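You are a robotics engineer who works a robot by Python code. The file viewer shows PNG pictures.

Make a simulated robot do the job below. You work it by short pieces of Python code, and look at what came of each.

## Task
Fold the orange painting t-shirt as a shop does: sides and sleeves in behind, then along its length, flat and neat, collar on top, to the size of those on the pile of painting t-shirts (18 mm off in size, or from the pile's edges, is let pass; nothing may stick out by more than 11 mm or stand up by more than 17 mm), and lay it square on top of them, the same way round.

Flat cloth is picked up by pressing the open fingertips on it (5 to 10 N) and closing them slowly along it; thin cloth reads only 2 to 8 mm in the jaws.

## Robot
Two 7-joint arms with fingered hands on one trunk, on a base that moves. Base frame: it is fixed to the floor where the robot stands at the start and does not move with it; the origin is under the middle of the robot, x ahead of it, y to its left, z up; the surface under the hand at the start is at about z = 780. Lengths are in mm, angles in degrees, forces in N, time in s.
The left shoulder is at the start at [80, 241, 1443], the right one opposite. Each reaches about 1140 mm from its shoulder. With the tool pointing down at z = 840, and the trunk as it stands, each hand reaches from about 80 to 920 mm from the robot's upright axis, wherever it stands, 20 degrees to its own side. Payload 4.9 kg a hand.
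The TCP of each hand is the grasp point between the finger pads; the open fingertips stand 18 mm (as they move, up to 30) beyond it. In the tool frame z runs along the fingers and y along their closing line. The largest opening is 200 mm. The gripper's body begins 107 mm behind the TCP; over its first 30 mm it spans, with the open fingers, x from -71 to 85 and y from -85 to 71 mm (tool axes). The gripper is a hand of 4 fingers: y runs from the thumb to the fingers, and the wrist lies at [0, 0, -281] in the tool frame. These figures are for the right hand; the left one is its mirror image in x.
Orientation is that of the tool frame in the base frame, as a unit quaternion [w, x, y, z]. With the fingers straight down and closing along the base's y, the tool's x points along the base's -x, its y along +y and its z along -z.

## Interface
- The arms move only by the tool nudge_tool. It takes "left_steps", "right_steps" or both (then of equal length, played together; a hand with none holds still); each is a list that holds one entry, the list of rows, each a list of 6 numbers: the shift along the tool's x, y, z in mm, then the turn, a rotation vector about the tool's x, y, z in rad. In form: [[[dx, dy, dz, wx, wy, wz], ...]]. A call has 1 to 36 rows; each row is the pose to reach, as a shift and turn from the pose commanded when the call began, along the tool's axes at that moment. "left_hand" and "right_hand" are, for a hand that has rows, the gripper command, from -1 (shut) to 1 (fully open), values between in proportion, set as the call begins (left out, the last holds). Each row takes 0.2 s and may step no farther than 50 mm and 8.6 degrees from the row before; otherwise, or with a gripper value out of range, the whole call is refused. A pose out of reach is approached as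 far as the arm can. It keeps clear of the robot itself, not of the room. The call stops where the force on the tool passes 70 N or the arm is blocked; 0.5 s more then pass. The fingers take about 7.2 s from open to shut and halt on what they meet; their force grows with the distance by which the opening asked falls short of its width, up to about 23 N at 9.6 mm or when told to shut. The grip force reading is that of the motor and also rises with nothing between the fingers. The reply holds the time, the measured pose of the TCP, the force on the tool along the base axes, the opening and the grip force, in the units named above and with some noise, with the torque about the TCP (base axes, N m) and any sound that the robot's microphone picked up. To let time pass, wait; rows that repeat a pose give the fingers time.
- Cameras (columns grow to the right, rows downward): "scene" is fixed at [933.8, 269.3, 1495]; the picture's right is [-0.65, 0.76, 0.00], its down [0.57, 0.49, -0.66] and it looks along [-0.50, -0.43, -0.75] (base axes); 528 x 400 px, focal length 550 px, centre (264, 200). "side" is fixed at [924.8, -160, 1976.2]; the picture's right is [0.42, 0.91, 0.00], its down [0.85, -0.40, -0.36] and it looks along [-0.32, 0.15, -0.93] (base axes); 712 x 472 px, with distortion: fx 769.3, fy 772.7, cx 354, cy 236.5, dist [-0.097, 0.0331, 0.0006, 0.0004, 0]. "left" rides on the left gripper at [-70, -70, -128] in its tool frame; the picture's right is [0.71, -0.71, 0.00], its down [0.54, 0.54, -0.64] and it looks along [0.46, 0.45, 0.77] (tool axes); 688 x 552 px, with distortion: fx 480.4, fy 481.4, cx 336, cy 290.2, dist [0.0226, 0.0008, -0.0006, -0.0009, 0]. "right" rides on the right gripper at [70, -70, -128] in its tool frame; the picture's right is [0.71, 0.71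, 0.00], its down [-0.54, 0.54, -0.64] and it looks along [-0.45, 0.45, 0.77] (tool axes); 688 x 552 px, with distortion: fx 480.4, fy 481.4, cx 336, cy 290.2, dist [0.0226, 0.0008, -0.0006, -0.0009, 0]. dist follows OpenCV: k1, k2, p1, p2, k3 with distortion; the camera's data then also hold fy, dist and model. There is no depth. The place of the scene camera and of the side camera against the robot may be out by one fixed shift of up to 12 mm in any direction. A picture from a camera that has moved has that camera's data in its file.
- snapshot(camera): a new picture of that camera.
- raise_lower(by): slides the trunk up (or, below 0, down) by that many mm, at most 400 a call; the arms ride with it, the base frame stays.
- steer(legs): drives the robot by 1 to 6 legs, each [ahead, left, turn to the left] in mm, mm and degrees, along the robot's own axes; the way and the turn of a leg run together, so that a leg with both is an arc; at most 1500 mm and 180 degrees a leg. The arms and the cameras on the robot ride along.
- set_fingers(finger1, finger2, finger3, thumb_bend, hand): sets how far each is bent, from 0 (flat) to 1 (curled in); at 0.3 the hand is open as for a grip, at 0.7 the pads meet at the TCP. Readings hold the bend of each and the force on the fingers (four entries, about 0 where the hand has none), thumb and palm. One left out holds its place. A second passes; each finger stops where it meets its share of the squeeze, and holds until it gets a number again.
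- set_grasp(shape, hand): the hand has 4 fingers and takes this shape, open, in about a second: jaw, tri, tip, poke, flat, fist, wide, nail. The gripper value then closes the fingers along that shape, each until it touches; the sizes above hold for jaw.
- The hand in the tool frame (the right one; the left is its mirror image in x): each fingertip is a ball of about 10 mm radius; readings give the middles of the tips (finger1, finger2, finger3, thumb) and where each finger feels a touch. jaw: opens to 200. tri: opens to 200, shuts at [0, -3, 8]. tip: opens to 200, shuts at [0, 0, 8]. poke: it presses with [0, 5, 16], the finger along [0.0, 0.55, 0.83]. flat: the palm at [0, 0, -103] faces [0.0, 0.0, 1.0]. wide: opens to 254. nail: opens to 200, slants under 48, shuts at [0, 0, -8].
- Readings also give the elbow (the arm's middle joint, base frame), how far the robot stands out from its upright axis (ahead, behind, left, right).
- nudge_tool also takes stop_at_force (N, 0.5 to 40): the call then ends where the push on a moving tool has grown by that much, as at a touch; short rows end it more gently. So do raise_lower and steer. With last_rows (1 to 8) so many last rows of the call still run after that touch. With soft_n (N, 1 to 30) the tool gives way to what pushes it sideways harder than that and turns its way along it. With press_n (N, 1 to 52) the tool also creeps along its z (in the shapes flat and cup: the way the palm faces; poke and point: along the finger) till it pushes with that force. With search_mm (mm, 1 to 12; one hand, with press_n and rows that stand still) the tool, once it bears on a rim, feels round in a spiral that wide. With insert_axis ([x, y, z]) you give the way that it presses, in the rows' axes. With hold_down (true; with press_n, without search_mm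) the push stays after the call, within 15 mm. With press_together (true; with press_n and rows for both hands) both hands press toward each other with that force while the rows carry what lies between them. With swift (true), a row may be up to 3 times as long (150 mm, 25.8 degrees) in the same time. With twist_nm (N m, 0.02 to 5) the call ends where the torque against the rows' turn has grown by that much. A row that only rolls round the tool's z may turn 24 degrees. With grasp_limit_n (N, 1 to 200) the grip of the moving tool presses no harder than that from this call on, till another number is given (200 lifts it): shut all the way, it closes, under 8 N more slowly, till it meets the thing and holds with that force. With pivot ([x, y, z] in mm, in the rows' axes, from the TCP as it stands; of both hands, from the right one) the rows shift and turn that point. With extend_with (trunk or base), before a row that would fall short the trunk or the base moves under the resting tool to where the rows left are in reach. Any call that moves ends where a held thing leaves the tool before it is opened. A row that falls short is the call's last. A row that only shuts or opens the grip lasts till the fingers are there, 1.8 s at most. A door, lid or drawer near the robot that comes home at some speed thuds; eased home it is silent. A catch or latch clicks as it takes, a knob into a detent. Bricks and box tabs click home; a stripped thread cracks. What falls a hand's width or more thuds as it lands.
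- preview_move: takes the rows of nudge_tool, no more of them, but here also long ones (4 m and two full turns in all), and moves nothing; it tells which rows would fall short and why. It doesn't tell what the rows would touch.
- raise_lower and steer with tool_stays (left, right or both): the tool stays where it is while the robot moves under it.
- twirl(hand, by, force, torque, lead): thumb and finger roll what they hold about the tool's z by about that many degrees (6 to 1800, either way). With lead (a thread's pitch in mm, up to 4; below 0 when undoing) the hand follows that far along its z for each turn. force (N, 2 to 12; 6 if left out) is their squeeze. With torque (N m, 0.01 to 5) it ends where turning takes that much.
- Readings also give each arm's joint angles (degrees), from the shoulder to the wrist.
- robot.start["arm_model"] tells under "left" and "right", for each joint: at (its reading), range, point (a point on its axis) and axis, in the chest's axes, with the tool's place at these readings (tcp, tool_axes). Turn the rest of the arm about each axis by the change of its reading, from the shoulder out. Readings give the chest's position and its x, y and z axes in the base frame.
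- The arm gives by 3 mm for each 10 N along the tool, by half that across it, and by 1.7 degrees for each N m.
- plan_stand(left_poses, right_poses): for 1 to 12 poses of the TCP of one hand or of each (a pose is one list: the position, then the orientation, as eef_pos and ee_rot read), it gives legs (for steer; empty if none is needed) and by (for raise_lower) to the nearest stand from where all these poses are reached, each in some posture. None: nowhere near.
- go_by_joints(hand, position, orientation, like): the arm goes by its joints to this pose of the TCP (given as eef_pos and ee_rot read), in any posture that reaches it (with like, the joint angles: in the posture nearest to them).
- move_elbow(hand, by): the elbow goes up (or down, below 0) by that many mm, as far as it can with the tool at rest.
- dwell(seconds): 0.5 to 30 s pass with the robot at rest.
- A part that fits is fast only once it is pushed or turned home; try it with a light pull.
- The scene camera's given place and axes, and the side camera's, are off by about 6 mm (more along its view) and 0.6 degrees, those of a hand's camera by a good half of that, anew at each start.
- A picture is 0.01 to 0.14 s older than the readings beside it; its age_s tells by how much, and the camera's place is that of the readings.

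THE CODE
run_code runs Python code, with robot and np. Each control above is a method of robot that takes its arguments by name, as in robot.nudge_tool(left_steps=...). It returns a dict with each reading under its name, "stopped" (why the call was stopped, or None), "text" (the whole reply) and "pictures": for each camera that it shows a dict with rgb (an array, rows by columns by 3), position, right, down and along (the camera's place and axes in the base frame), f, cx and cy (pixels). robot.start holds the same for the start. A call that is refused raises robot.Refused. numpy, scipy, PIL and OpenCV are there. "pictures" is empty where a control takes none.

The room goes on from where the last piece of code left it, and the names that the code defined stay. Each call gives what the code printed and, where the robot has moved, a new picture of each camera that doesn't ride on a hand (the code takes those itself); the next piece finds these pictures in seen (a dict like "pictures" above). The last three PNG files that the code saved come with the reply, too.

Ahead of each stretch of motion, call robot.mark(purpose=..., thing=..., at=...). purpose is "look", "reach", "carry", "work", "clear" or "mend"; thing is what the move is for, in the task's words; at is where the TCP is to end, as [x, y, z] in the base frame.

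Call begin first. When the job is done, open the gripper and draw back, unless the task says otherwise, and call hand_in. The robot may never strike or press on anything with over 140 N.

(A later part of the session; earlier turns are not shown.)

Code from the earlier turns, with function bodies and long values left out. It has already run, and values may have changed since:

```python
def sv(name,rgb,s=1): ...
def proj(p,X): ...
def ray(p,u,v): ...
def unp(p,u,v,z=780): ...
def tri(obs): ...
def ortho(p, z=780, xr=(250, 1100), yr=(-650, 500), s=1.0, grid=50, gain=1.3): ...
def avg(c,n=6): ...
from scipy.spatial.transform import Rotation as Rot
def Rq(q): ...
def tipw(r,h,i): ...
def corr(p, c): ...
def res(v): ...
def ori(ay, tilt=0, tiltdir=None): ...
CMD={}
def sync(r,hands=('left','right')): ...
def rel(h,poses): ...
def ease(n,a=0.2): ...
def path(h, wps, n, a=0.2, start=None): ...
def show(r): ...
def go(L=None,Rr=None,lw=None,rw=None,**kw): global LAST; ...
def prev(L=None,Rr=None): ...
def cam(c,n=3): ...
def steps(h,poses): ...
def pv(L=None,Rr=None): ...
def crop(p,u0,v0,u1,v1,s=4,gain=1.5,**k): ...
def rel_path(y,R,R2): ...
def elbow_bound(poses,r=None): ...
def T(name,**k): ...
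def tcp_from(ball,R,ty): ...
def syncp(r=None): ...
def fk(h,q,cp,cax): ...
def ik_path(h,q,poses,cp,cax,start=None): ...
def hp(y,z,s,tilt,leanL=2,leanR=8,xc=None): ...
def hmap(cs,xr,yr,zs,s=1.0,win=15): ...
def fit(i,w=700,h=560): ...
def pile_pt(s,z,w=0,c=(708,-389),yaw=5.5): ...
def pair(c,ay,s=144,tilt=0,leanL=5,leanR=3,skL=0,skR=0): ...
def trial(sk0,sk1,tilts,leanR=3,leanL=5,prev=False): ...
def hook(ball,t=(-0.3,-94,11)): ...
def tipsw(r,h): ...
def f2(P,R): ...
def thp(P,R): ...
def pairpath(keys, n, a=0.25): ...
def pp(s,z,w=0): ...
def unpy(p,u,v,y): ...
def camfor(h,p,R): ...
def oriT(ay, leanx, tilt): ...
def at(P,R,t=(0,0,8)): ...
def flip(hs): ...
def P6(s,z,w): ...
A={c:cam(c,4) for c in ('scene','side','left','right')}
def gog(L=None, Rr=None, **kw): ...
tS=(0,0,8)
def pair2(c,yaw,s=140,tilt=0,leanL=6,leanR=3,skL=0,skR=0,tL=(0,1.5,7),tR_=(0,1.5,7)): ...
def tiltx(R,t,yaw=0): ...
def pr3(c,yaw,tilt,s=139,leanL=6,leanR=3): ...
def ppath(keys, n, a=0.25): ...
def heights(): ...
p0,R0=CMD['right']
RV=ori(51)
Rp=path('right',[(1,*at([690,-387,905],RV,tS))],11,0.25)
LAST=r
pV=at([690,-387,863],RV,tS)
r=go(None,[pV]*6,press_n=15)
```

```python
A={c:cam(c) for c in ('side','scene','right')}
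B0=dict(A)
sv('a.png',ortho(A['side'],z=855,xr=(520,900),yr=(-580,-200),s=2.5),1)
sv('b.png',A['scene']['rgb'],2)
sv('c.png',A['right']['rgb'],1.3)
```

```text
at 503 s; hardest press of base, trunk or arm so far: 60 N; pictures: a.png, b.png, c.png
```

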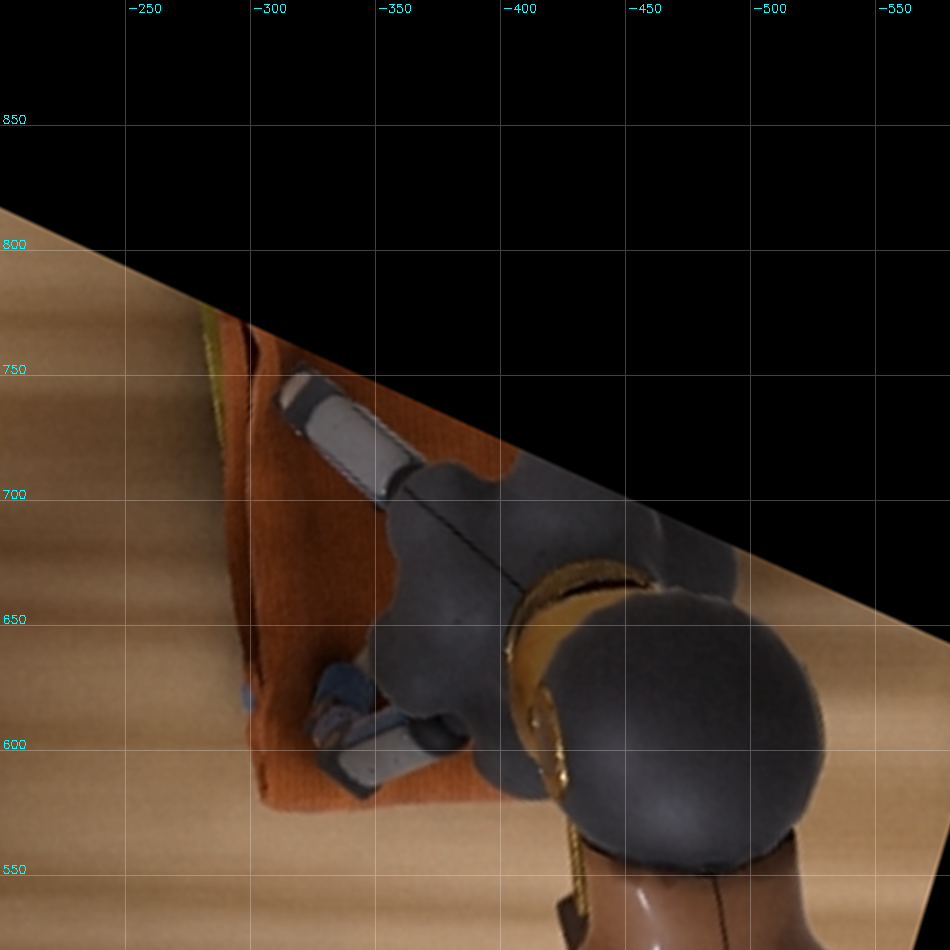

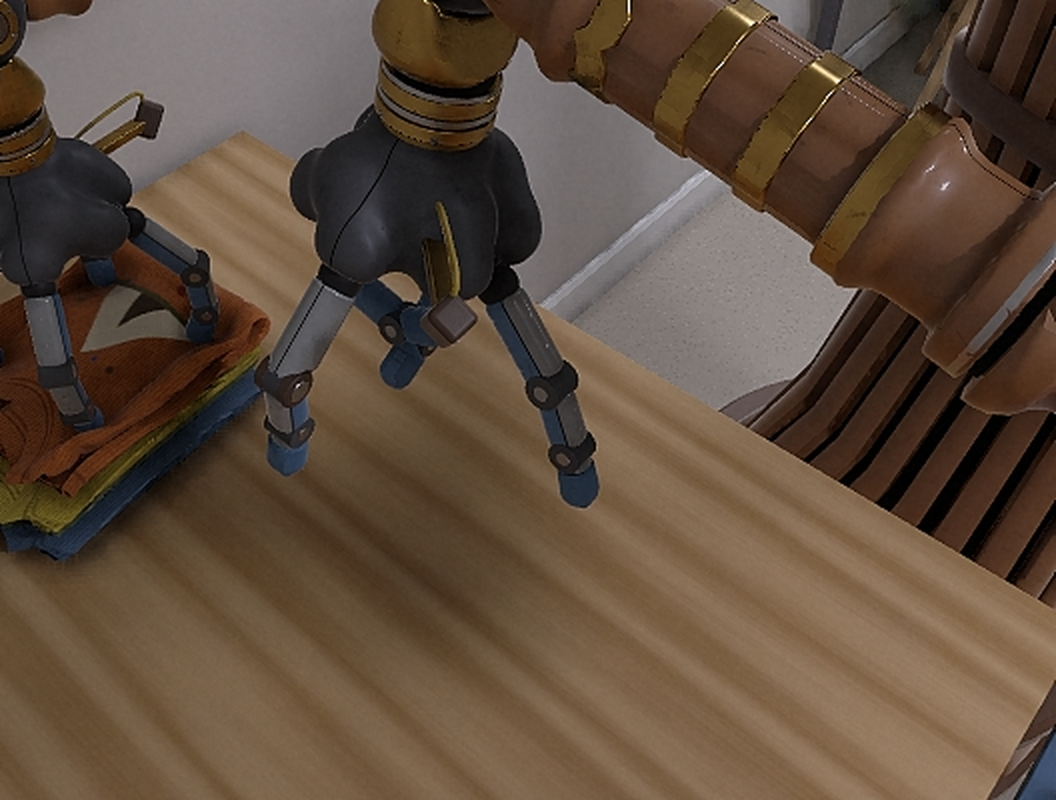

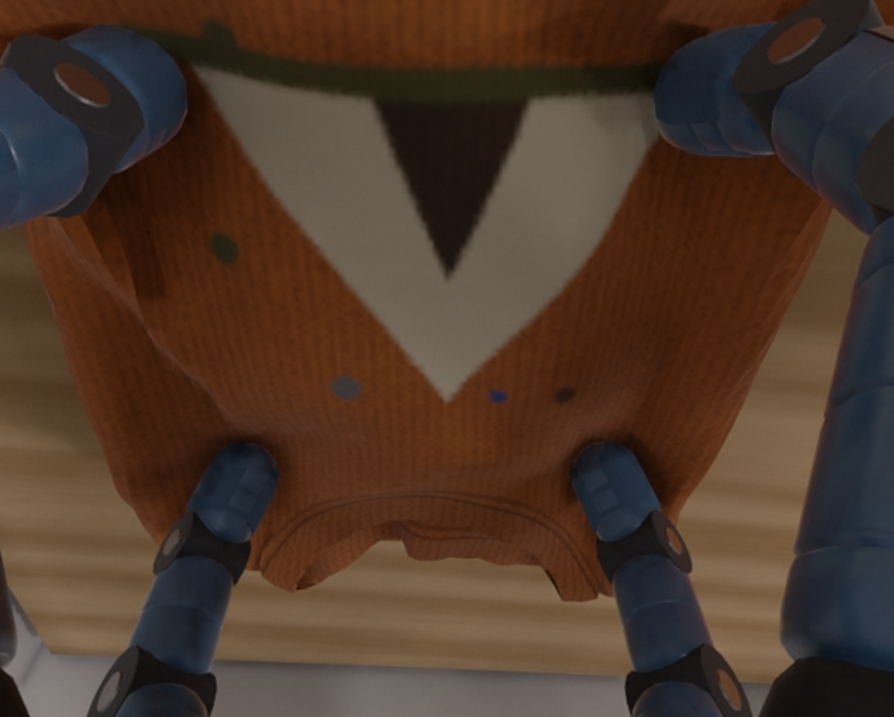

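```python
sync(LAST,('right',))
p0=CMD['right'][0]; R0=CMD['right'][1]
tg=p0+np.array([13.5,-3,0]); R1=Rot.from_rotvec([0,0,np.radians(1.3)]).as_matrix()@R0
robot.mark(purpose='carry',thing='folded orange t-shirt',at=tg.tolist())
r=go(None,path('right',[(1,tg,R1)],7),press_n=15)
A={c:cam(c) for c in ('side','scene','right')}
sv('a.png',np.hstack([ortho(B0['side'],z=855,xr=(540,820),yr=(-480,-250),s=2.5),ortho(A['side'],z=855,xr=(540,820),yr=(-480,-250),s=2.5)]),1)
sv('b.png',np.hstack([crop(B0['scene'],0,100,150,300,4),crop(A['scene'],0,100,150,300,4)]),1)
sv('c.png',A['right']['rgb'],1.3)
```

```text
t 505.5 stopped None chest [4.6, 98.4, 1444.0]
left [639.9, -88.6, 1001.1] z [ 0.19 -0.12 -0.97] ay -174.0 F [-1.1, -0.3, -0.1] w 148.8 gf 0.0 ff [0.0, 0.0, 0.0, 0.0, 0.0, 0.0] tips [-0.3, 10.4, 8.1] [-0.7, -84.9, 7.7] q [34.3, 56.8, -85.2, 107.3, -131.9, 95.6, 91.4] el [532.0, 352.0, 1202.0]
right [701.3, -389.5, 867.2] z [-0.    0.01 -1.  ] ay 52.0 F [-10.9, 1.0, 15.5] w 100.8 gf 0.0 ff [0.0, 0.0, 0.0, 0.1, 0.0, 0.0] tips [2.4, 77.7, 7.9] [-0.2, -80.9, 7.7] q [24.5, 54.8, -65.9, 55.3, 48.6, -87.0, -47.8] el [287.0, -390.0, 1200.0]
at 508 s; hardest press of base, trunk or arm so far: 60 N; pictures: scene, side, a.png, b.png, c.png
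```

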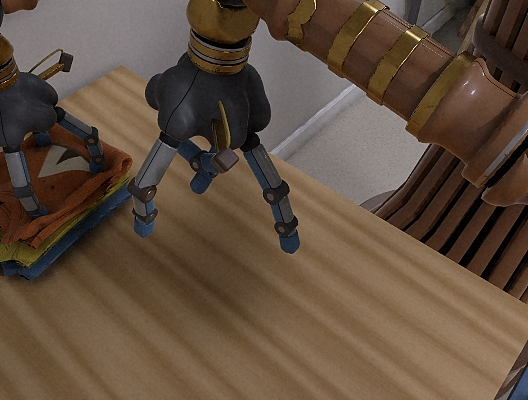

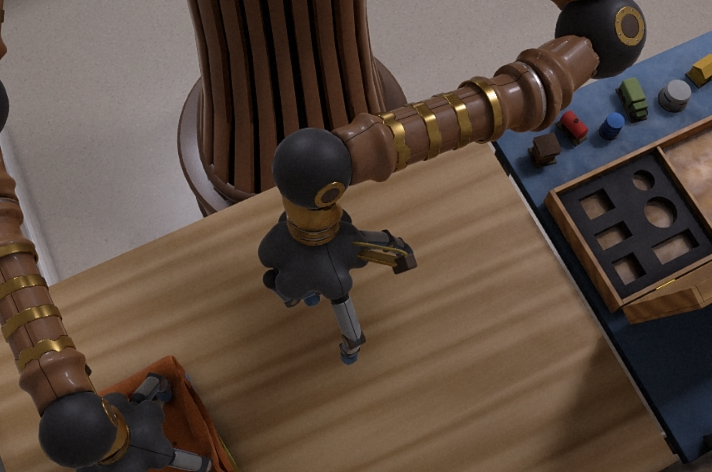

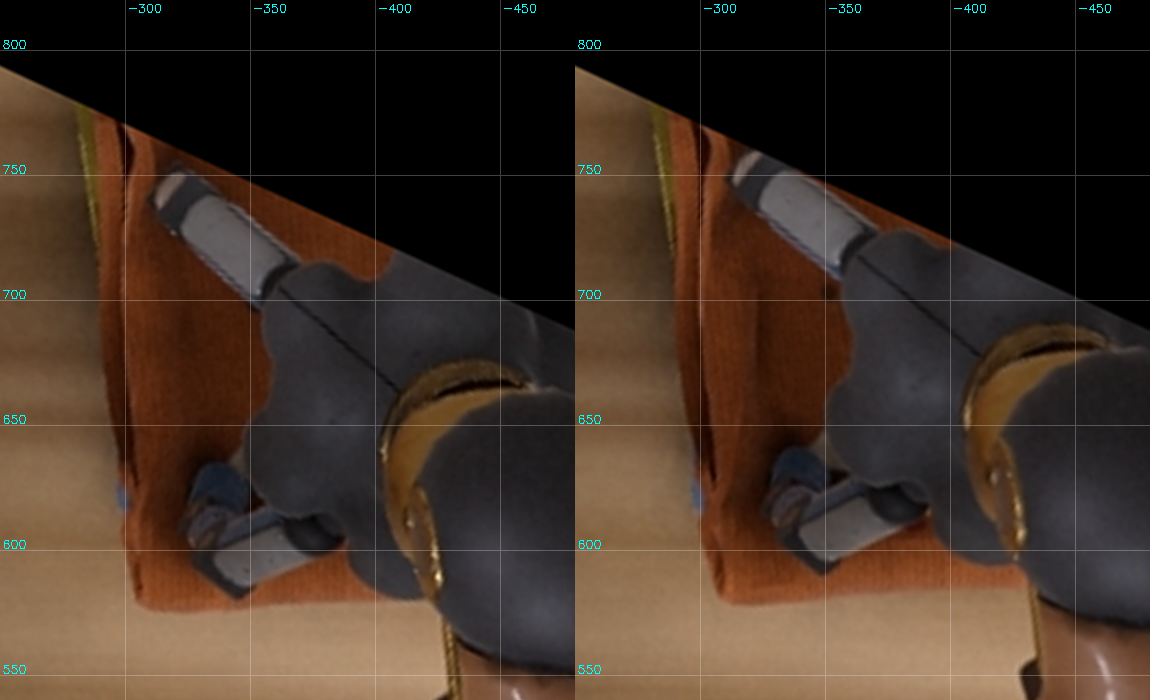

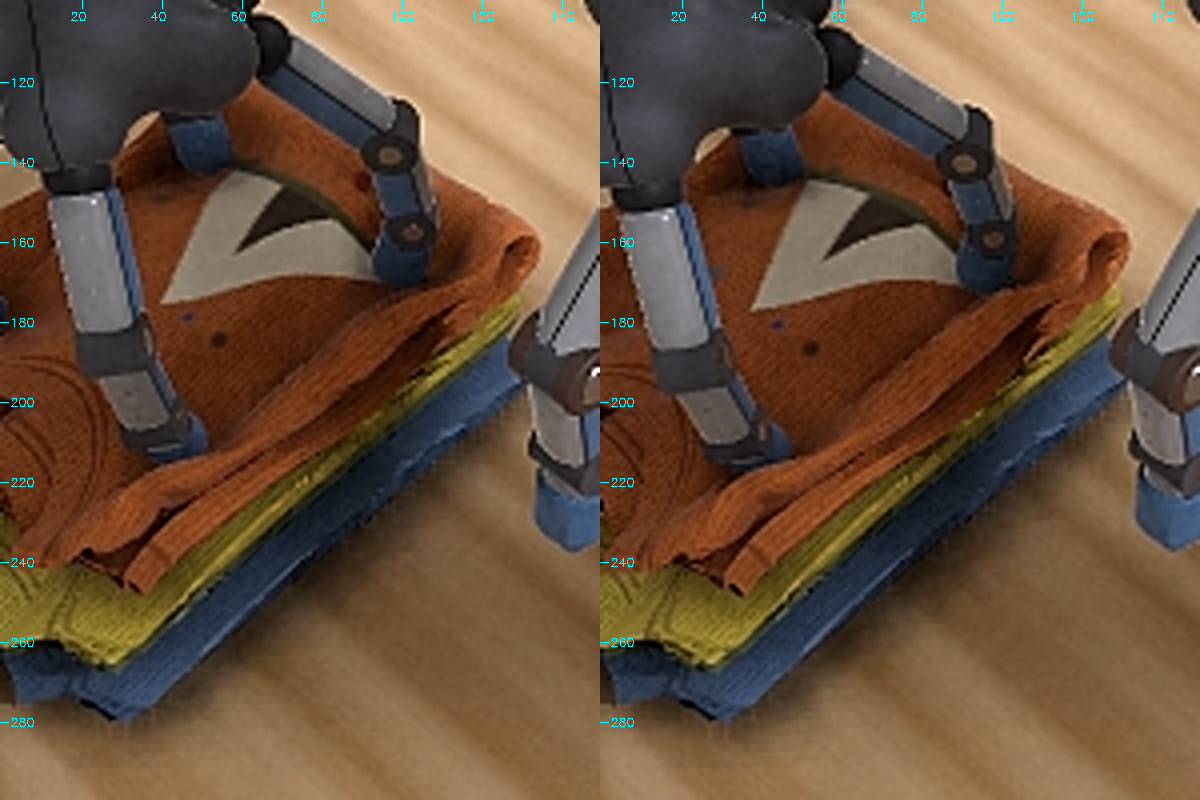

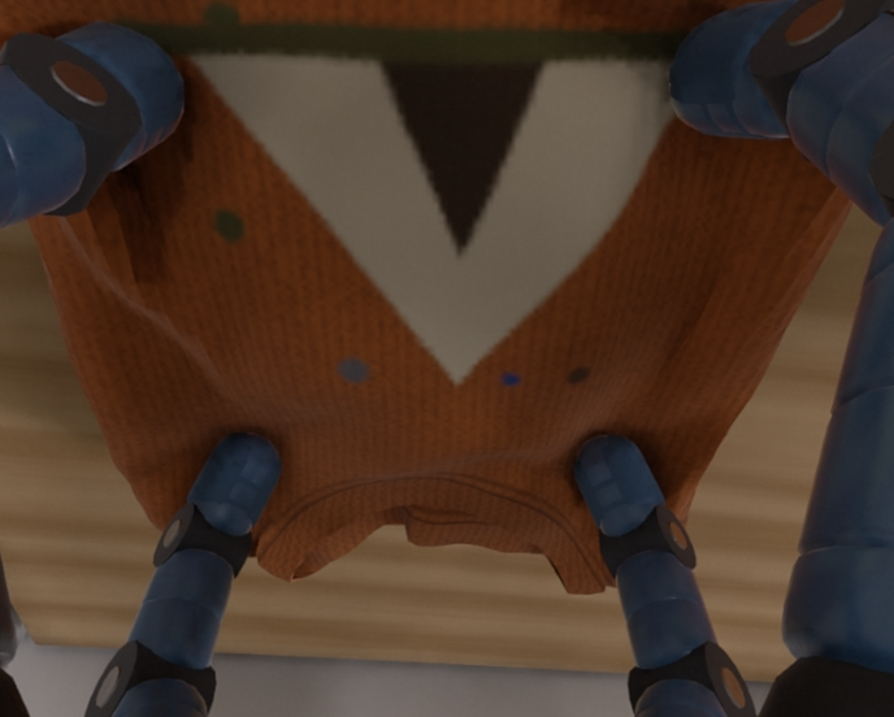

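```python
B1=dict(A)
sync(LAST,('right',))
p0=CMD['right'][0]; R0=CMD['right'][1]
tg=p0+np.array([11,-2,0]); R1=ori(52.8)
robot.mark(purpose='carry',thing='folded orange t-shirt',at=tg.tolist())
r=go(None,path('right',[(1,tg,R1)],6),press_n=15)
A={c:cam(c) for c in ('side','scene','right')}
sv('a.png',np.hstack([ortho(B0['side'],z=855,xr=(540,820),yr=(-480,-250),s=2.5),ortho(A['side'],z=855,xr=(540,820),yr=(-480,-250),s=2.5)]),1)
sv('b.png',np.hstack([crop(B0['scene'],0,100,150,300,4),crop(A['scene'],0,100,150,300,4)]),1)
sv('c.png',A['right']['rgb'],1.3)
```

```text
t 509.4 stopped None chest [4.9, 98.3, 1444.0]
left [640.0, -88.6, 1001.2] z [ 0.19 -0.12 -0.97] ay -174.0 F [-1.1, -0.5, 0.0] w 148.8 gf 0.2 ff [0.0, 0.0, 0.0, 0.0, 0.0, 0.0] tips [-0.3, 10.4, 8.1] [-0.7, -84.9, 7.7] q [34.3, 56.8, -85.2, 107.4, -131.9, 95.6, 91.4] el [532.0, 352.0, 1202.0]
right [713.1, -391.4, 867.0] z [ 0.  0. -1.] ay 53.0 F [-10.3, 0.6, 15.9] w 101.1 gf 0.0 ff [0.0, 0.0, 0.0, 0.0, 0.1, 0.0] tips [3.9, 77.7, 8.0] [-0.2, -80.9, 7.7] q [22.6, 55.9, -65.4, 52.1, 48.9, -85.7, -49.6] el [299.0, -383.0, 1208.0]
at 511 s; hardest press of base, trunk or arm so far: 60 N; pictures: scene, side, a.png, b.png, c.png
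```

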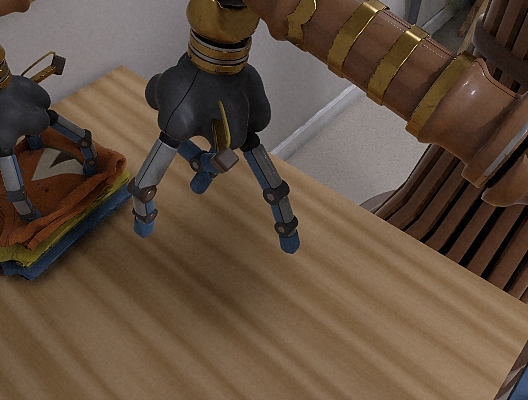

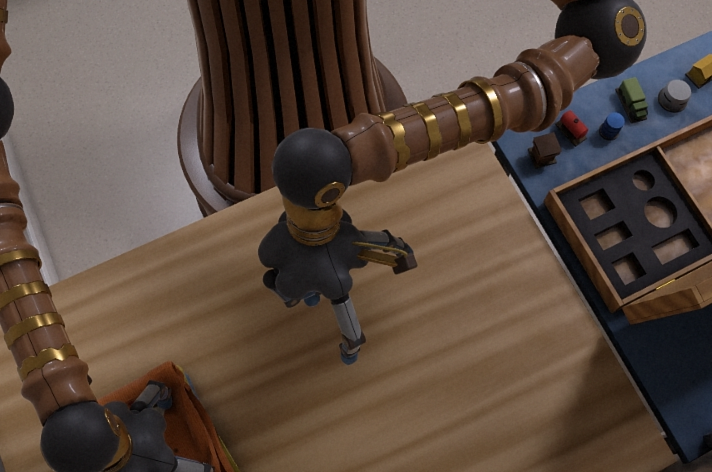

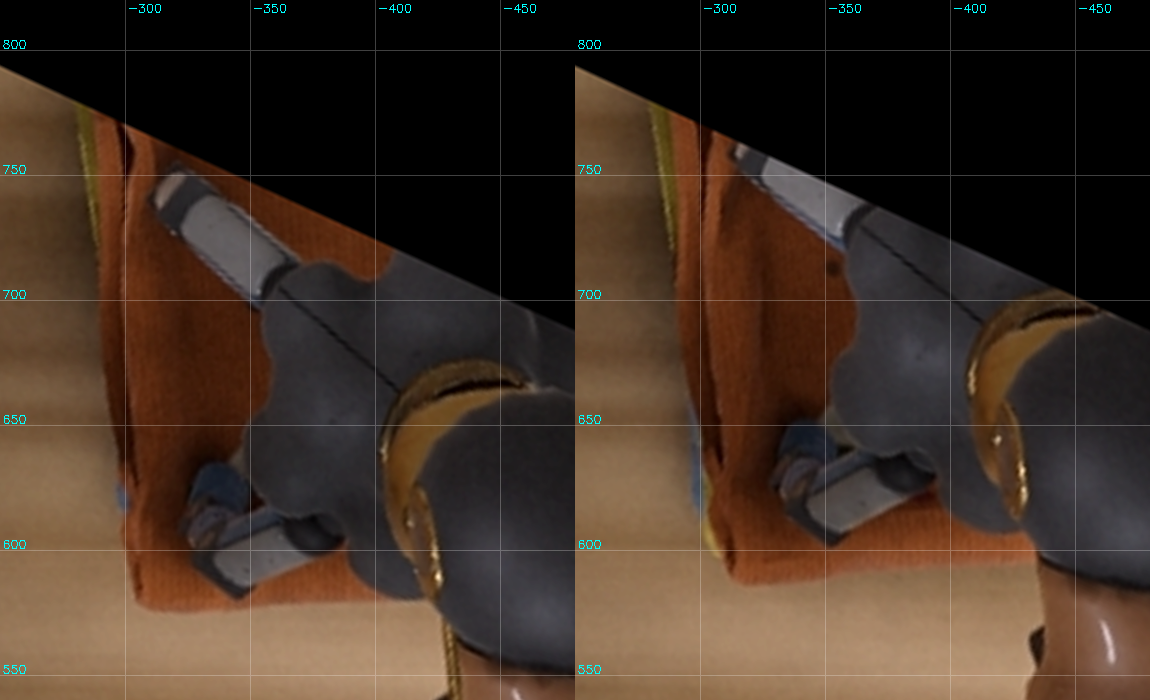

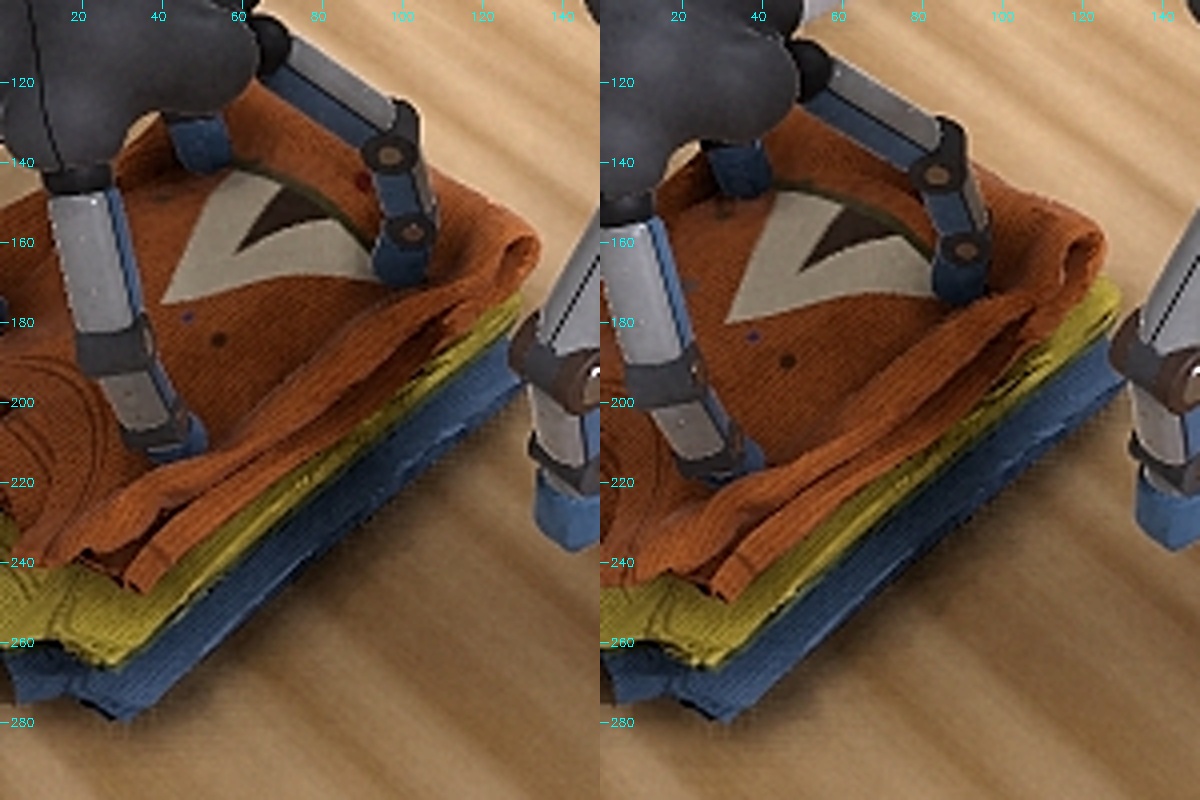

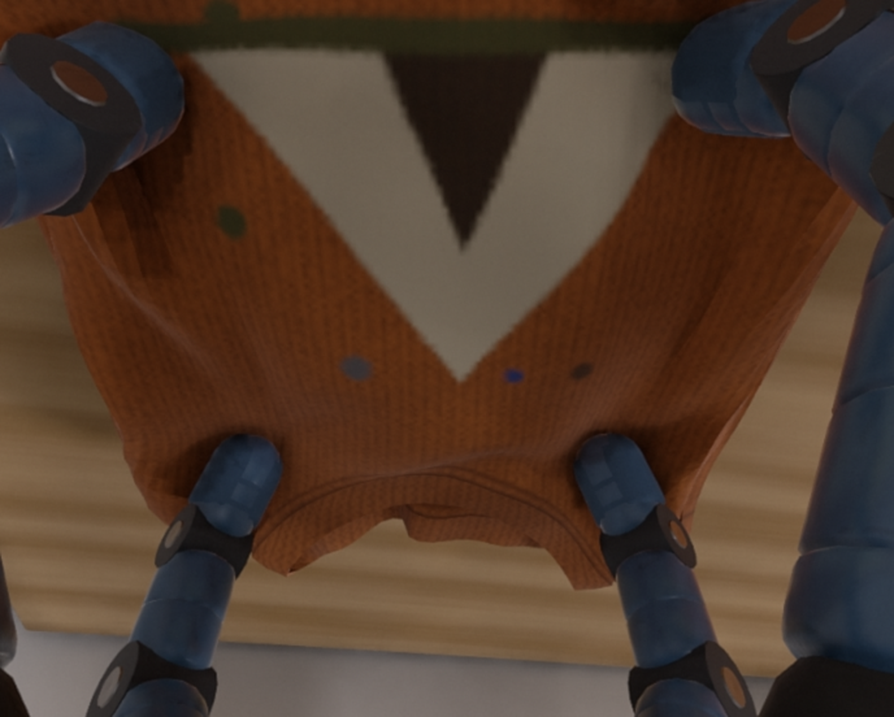

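```python
sync(LAST,('right',))
p0=CMD['right'][0]; R0=CMD['right'][1]
end=np.array([570,-360,1020.])
P=path('right',[(0.25,p0+np.array([-2,0,30]),R0),(0.55,np.array([690,-388,960.]),R0),(1,end,ori(48))],16)
print(pv(None,P))
out=ik_path('right',LAST['right_joint angles'],P,LAST['chest position'],LAST['chest axes'])
print(out)
```

```text
every row is in reach
[(array([ 22.,  56., -65.,  50.,  49., -85., -50.]), array([ 303., -379., 1212.]), 0), (array([ 22.,  57., -65.,  51.,  49., -86., -50.]), array([ 302., -381., 1212.]), 0), (array([ 22.,  57., -65.,  52.,  49., -87., -50.]), array([ 301., -384., 1214.]), 0), (array([ 23.,  57., -65.,  54.,  49., -88., -49.]), array([ 299., -388., 1215.]), 0), (array([ 24.,  57., -65.,  55.,  50., -89., -49.]), array([ 297., -392., 1217.]), 0), (array([ 25.,  57., -65.,  58.,  50., -91., -48.]), array([ 293., -399., 1218.]), 0), (array([ 26.,  57., -65.,  61.,  50., -93., -46.]), array([ 287., -406., 1219.]), 0), (array([ 28.,  57., -65.,  65.,  50., -95., -45.]), array([ 281., -413., 1219.]), 0), (array([ 29.,  57., -65.,  68.,  50., -97., -44.]), array([ 274., -419., 1218.]), 0), (array([  31.,   57.,  -65.,   72.,   50., -100.,  -42.]), array([ 265., -426., 1214.]), 0), (array([  33.,   56.,  -65.,   76.,   50., -102.,  -40.]), array([ 253., -432., 1208.]), 0), (array([  35.,   55.,  -65.,   81.,   50., -104.,  -37.]), array([ 238., -439., 1200.]), 0), (array([  38.,   53.,  -66.,   87.,   50., -107.,  -35.]), array([ 222., -444., 1190.]), 0), (array([  40.,   52.,  -66.,   92.,   50., -110.,  -32.]), array([ 205., -447., 1180.]), 0), (array([  42.,   50.,  -67.,   96.,   50., -112.,  -31.]), array([ 192., -449., 1172.]), 0), (array([  43.,   50.,  -67.,   97.,   50., -112.,  -30.]), array([ 187., -449., 1169.]), 0)]
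at 512 s; hardest press of base, trunk or arm so far: 60 N; pictures: scene, side
```

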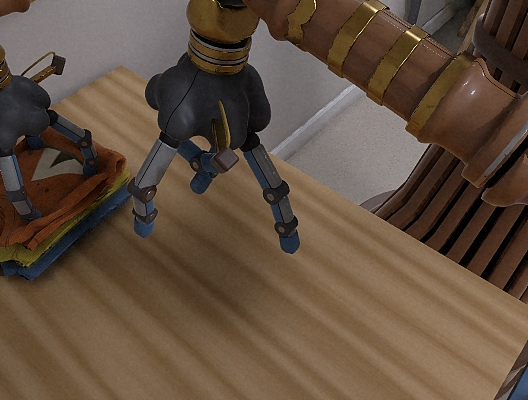

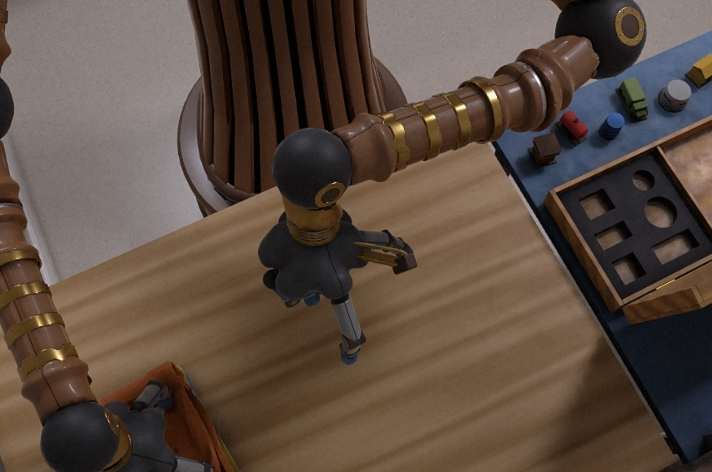

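```python
end=np.array([585,-375,1005.])
robot.mark(purpose='clear',thing='folded orange t-shirt',at=end.tolist())
P=path('right',[(0.25,p0+np.array([-3,0,30]),R0),(0.55,np.array([690,-388,955.]),R0),(1,end,ori(51))],15)
r=gog(None,P)
A={c:cam(c) for c in ('side','scene','right','left')}
sv('a.png',np.hstack([ortho(A['side'],z=860,xr=(540,880),yr=(-530,-250),s=2.2),ortho(A['right'],z=860,xr=(540,880),yr=(-530,-250),s=2.2)]),1)
sv('b.png',crop(A['scene'],0,100,150,300,5),1)
sv('c.png',A['right']['rgb'],1.5)
```

```text
t 513.8 stopped stopped in row 6 (right hand): the held thing left the tool; the commanded pose is now the measured one chest [7.3, 96.9, 1443.9]
left [640.5, -89.0, 1000.9] z [ 0.19 -0.12 -0.97] ay -174.0 F [-1.1, -1.1, 0.3] w 148.8 gf 0.0 ff [0.0, 0.0, 0.1, 0.1, 0.0, 0.0] tips [-0.3, 10.4, 8.1] [-0.7, -84.9, 7.7] q [34.4, 56.8, -85.2, 107.7, -131.9, 95.8, 91.5] el [532.0, 353.0, 1202.0]
right [708.7, -391.4, 906.3] z [ 0.01 -0.01 -1.  ] ay 52.9 F [0.7, -1.1, -0.6] w 98.3 gf 0.0 ff [0.0, 0.1, 0.0, 0.0, 0.0, 0.0] tips [-0.1, 79.2, 7.1] [0.1, -79.6, 8.1] q [25.6, 56.1, -65.0, 59.8, 48.3, -90.8, -46.8] el [287.0, -400.0, 1209.0]
t 516.4 stopped None chest [6.9, 96.7, 1444.3]
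left [640.6, -89.4, 1000.5] z [ 0.19 -0.12 -0.97] ay -174.0 F [-1.5, -0.8, 1.1] w 148.8 gf 0.2 ff [0.0, 0.1, 0.0, 0.0, 0.0, 0.0] tips [-0.3, 10.4, 8.1] [-0.7, -84.9, 7.7] q [34.3, 56.8, -85.2, 107.5, -131.9, 95.7, 91.5] el [532.0, 353.0, 1202.0]
right [584.6, -375.1, 1004.9] z [-0.  0. -1.] ay 50.8 F [1.3, -0.6, 0.0] w 98.3 gf 0.1 ff [0.0, 0.0, 0.1, 0.0, 0.1, 0.0] tips [-0.1, 79.2, 7.1] [0.1, -79.6, 8.1] q [45.4, 56.3, -75.1, 94.7, 56.2, -104.8, -30.6] el [187.0, -481.0, 1205.0]
at 516 s; hardest press of base, trunk or arm so far: 60 N; pictures: scene, side, a.png, b.png, c.png
```

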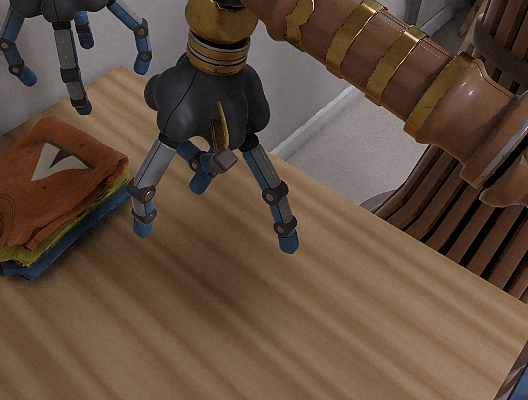

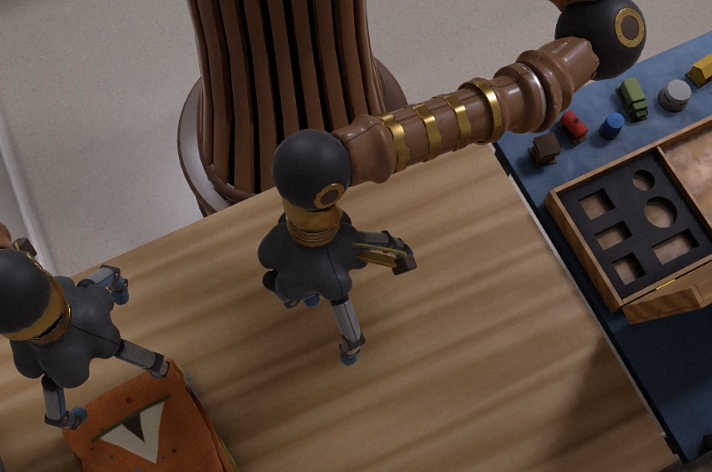

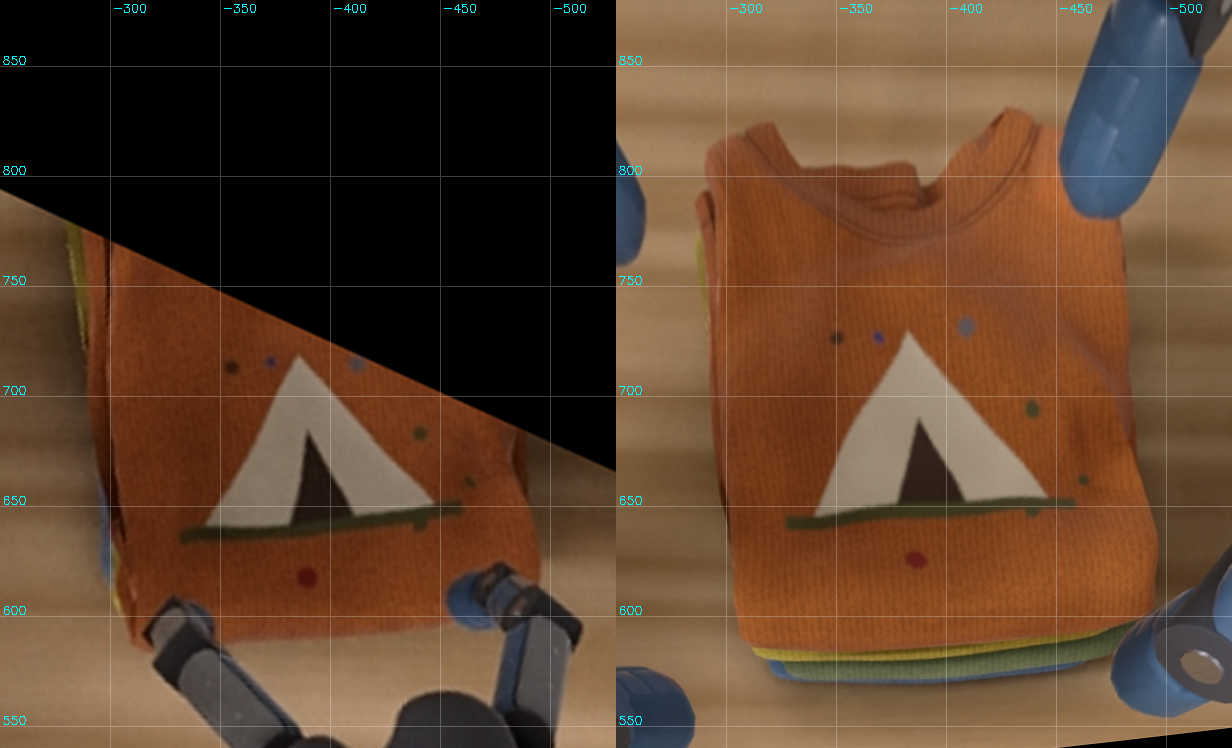

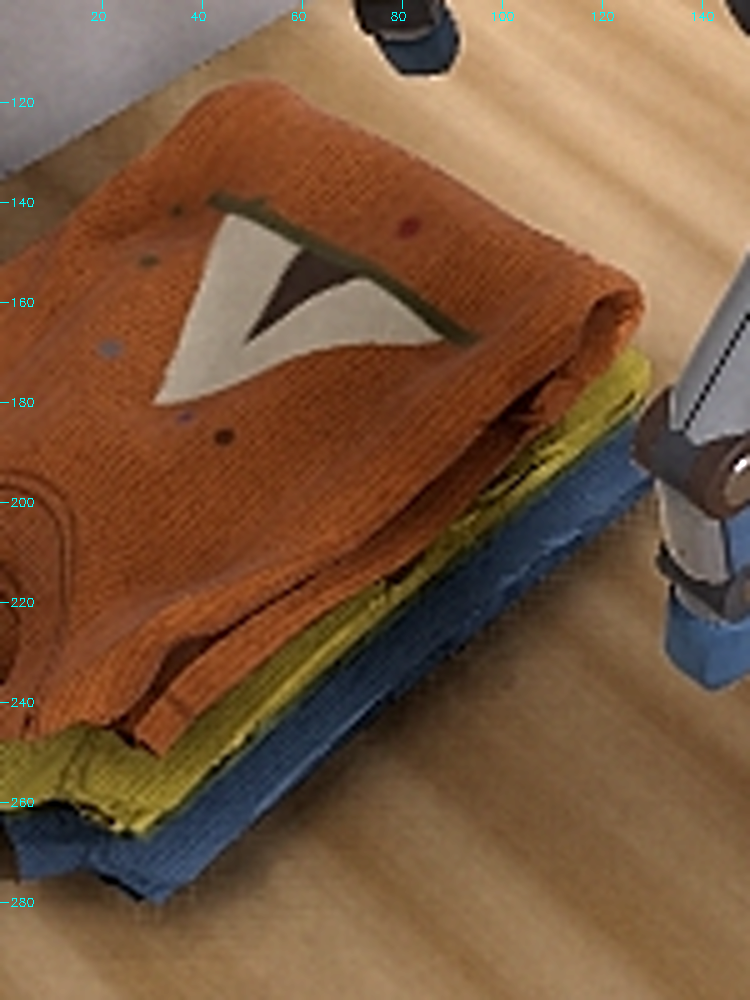

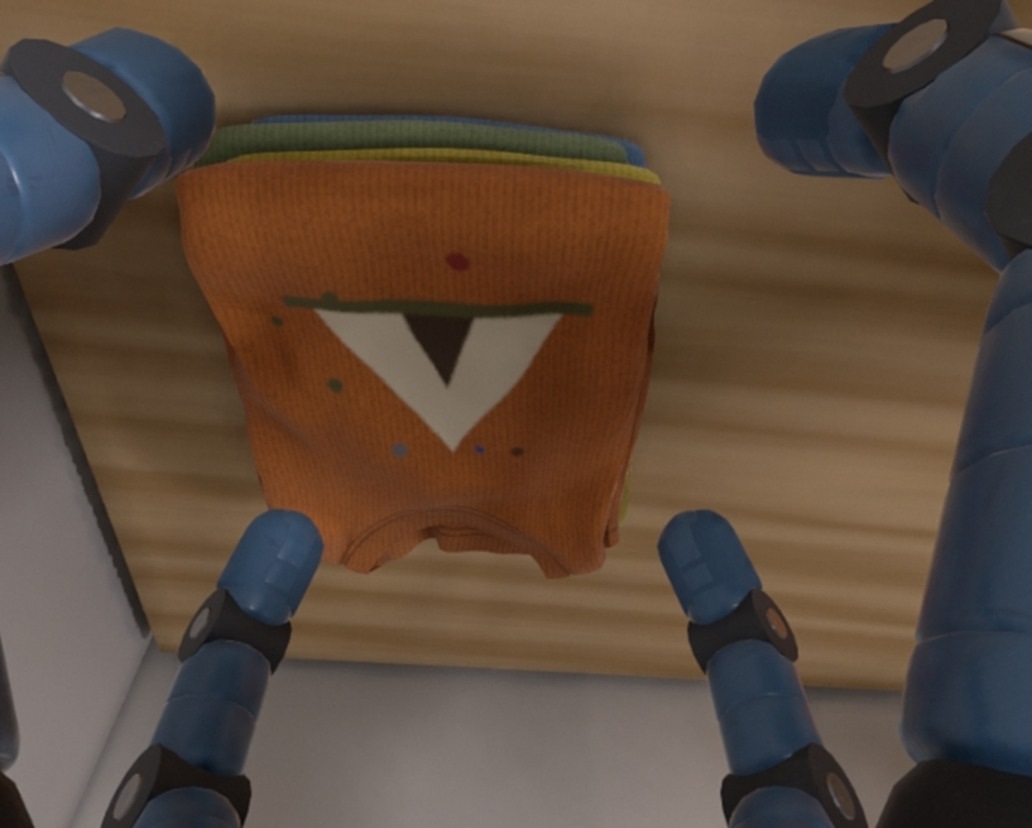

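```python
sv('a.png',crop(A['right'],100,60,460,400,3.2),1)
sv('b.png',crop(A['side'],40,340,260,472,5),1)
sv('c.png',A['left']['rgb'],1.5)
```

```text
at 516 s; hardest press of base, trunk or arm so far: 60 N; pictures: a.png, b.png, c.png
```

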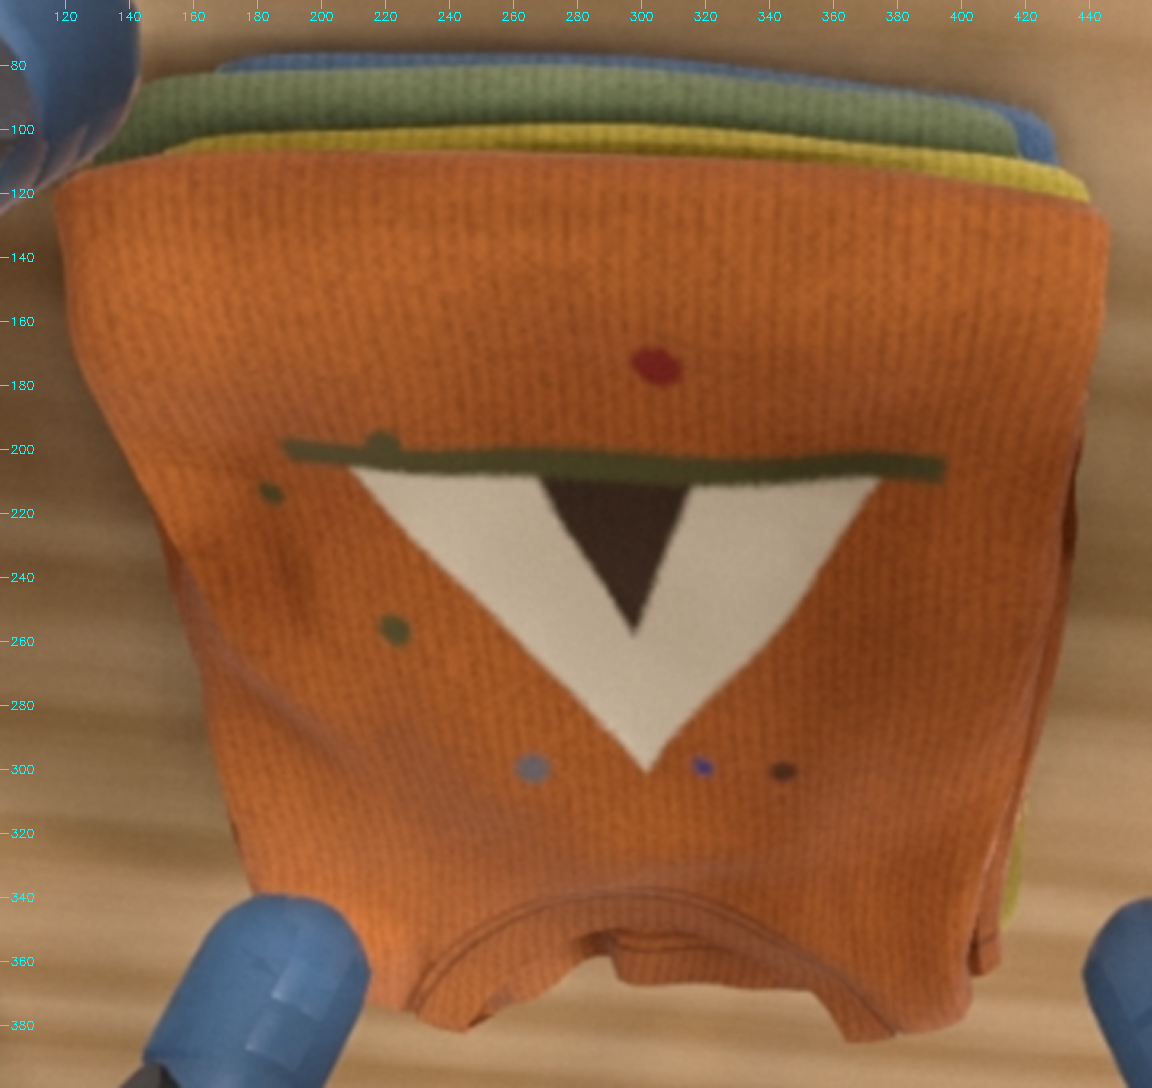

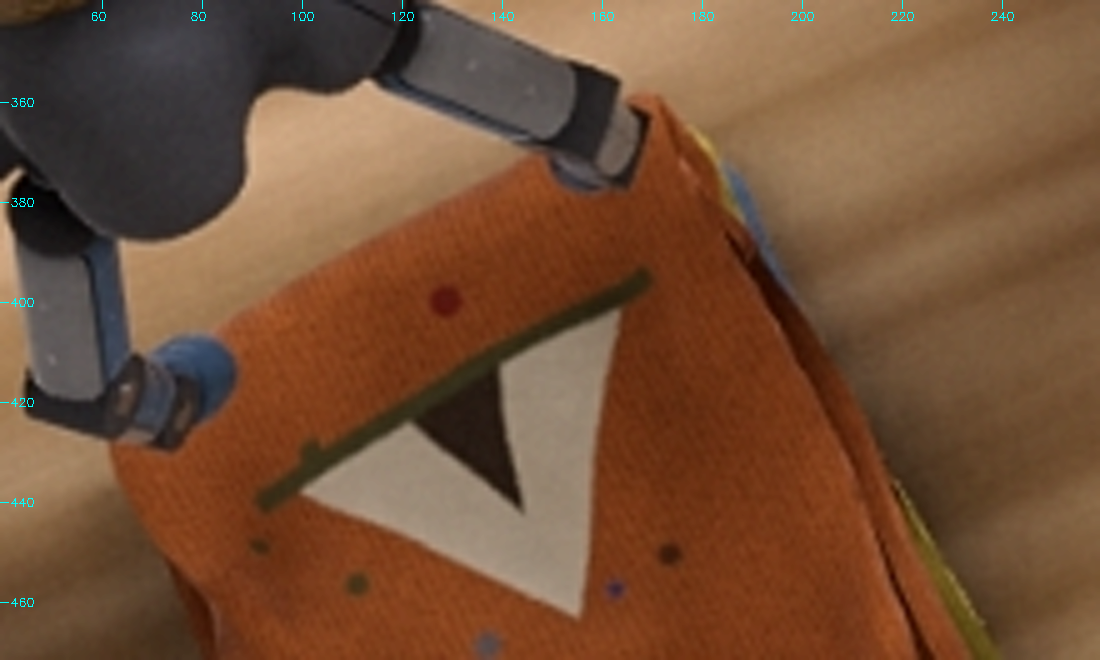

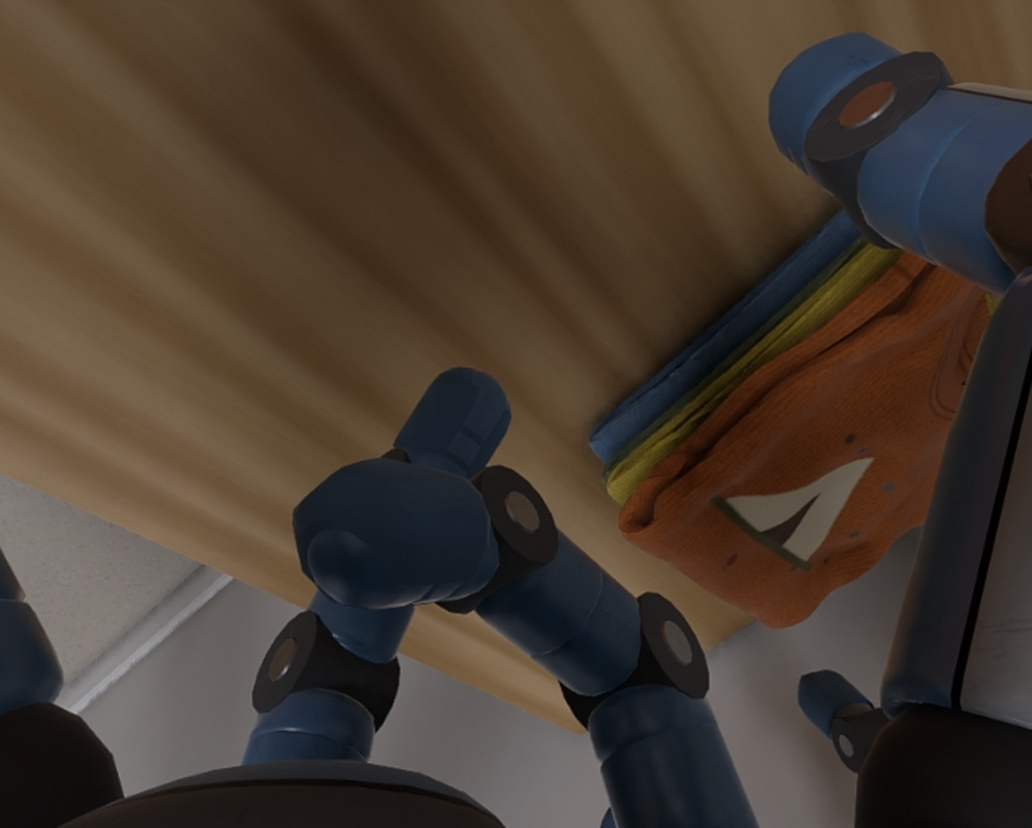

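```python
T('apex',side=(155.6,463.2),scene=(30.8,180.5),right=(302,301))
T('door',side=(144.2,442.6),scene=(48.5,168.3),right=(297.7,258.5))
T('red',side=(128.5,399.7),scene=(81.2,145),right=(305,174))
T('dark',side=(173.5,450.2),scene=(44.4,187),right=(344.3,300.6))
T('grey',side=(137.2,468.4),scene=(21.6,169.2),right=(266,299.5))
T('green',side=(111,456),scene=(29.4,151.8),right=(223,256.5))
T('green2',side=(91.4,448.6),scene=(35.4,141.4),right=(184.5,213.6))
T('barR',side=(91.5,440),scene=(41.6,139.6),right=(188.5,199.5))
T('barL',side=(169,394.5),scene=(94.8,167.4),right=(394.5,206.3))
T('hemL',scene=(32.5,250.5),right=(412,361))
T('shoulderL',scene=(7,247),right=(381,382.5))
sv('a.png',crop(A['left'],380,130,680,430,3.6,gain=2.2),1)
sv('b.png',crop(A['scene'],0,190,100,290,9,gain=1.7),1)
sv('c.png',crop(A['scene'],40,100,140,200,9,gain=1.7),1)
```

```text
apex [ 720.5 -382.4  870.7] [[0.2, -0.4], [-0.2, 0.1], [-0.6, 0.1]]
door [ 685.7 -387.8  866.7] [[0.3, -0.7], [-0.2, 0.2], [-1.1, 0.3]]
red [ 620.3 -386.7  871.5] [[0.3, -0.3], [0.3, 0.1], [-1.5, 0.8]]
dark [ 715.2 -352.3  873. ] [[0.2, -0.2], [0.2, 0.1], [-0.8, 0.4]]
grey [ 717.3 -408.   876. ] [[0.1, -0.2], [0.2, 0.2], [-0.9, 0.5]]
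green [ 685.1 -437.2  872.1] [[0.3, -0.1], [0.2, 0.0], [-0.8, 0.2]]
green2 [ 660.8 -462.3  862.1] [[0.2, -0.4], [-0.1, 0.2], [-0.9, 0.3]]
barR [ 650.2 -458.6  861.7] [[0.2, 0.3], [0.4, -0.1], [-0.6, 0.2]]
barL [ 637.5 -330.2  869.8] [[0.2, -0.5], [0.3, 0.2], [-1.7, 1.0]]
hemL [ 793.1 -282.5  854. ] [[-1.3, -0.2], [1.4, -1.4]]
shoulderL [ 814.5 -307.1  862.7] [[-0.8, -0.2], [0.9, -0.9]]
at 516 s; hardest press of base, trunk or arm so far: 60 N; pictures: a.png, b.png, c.png
```

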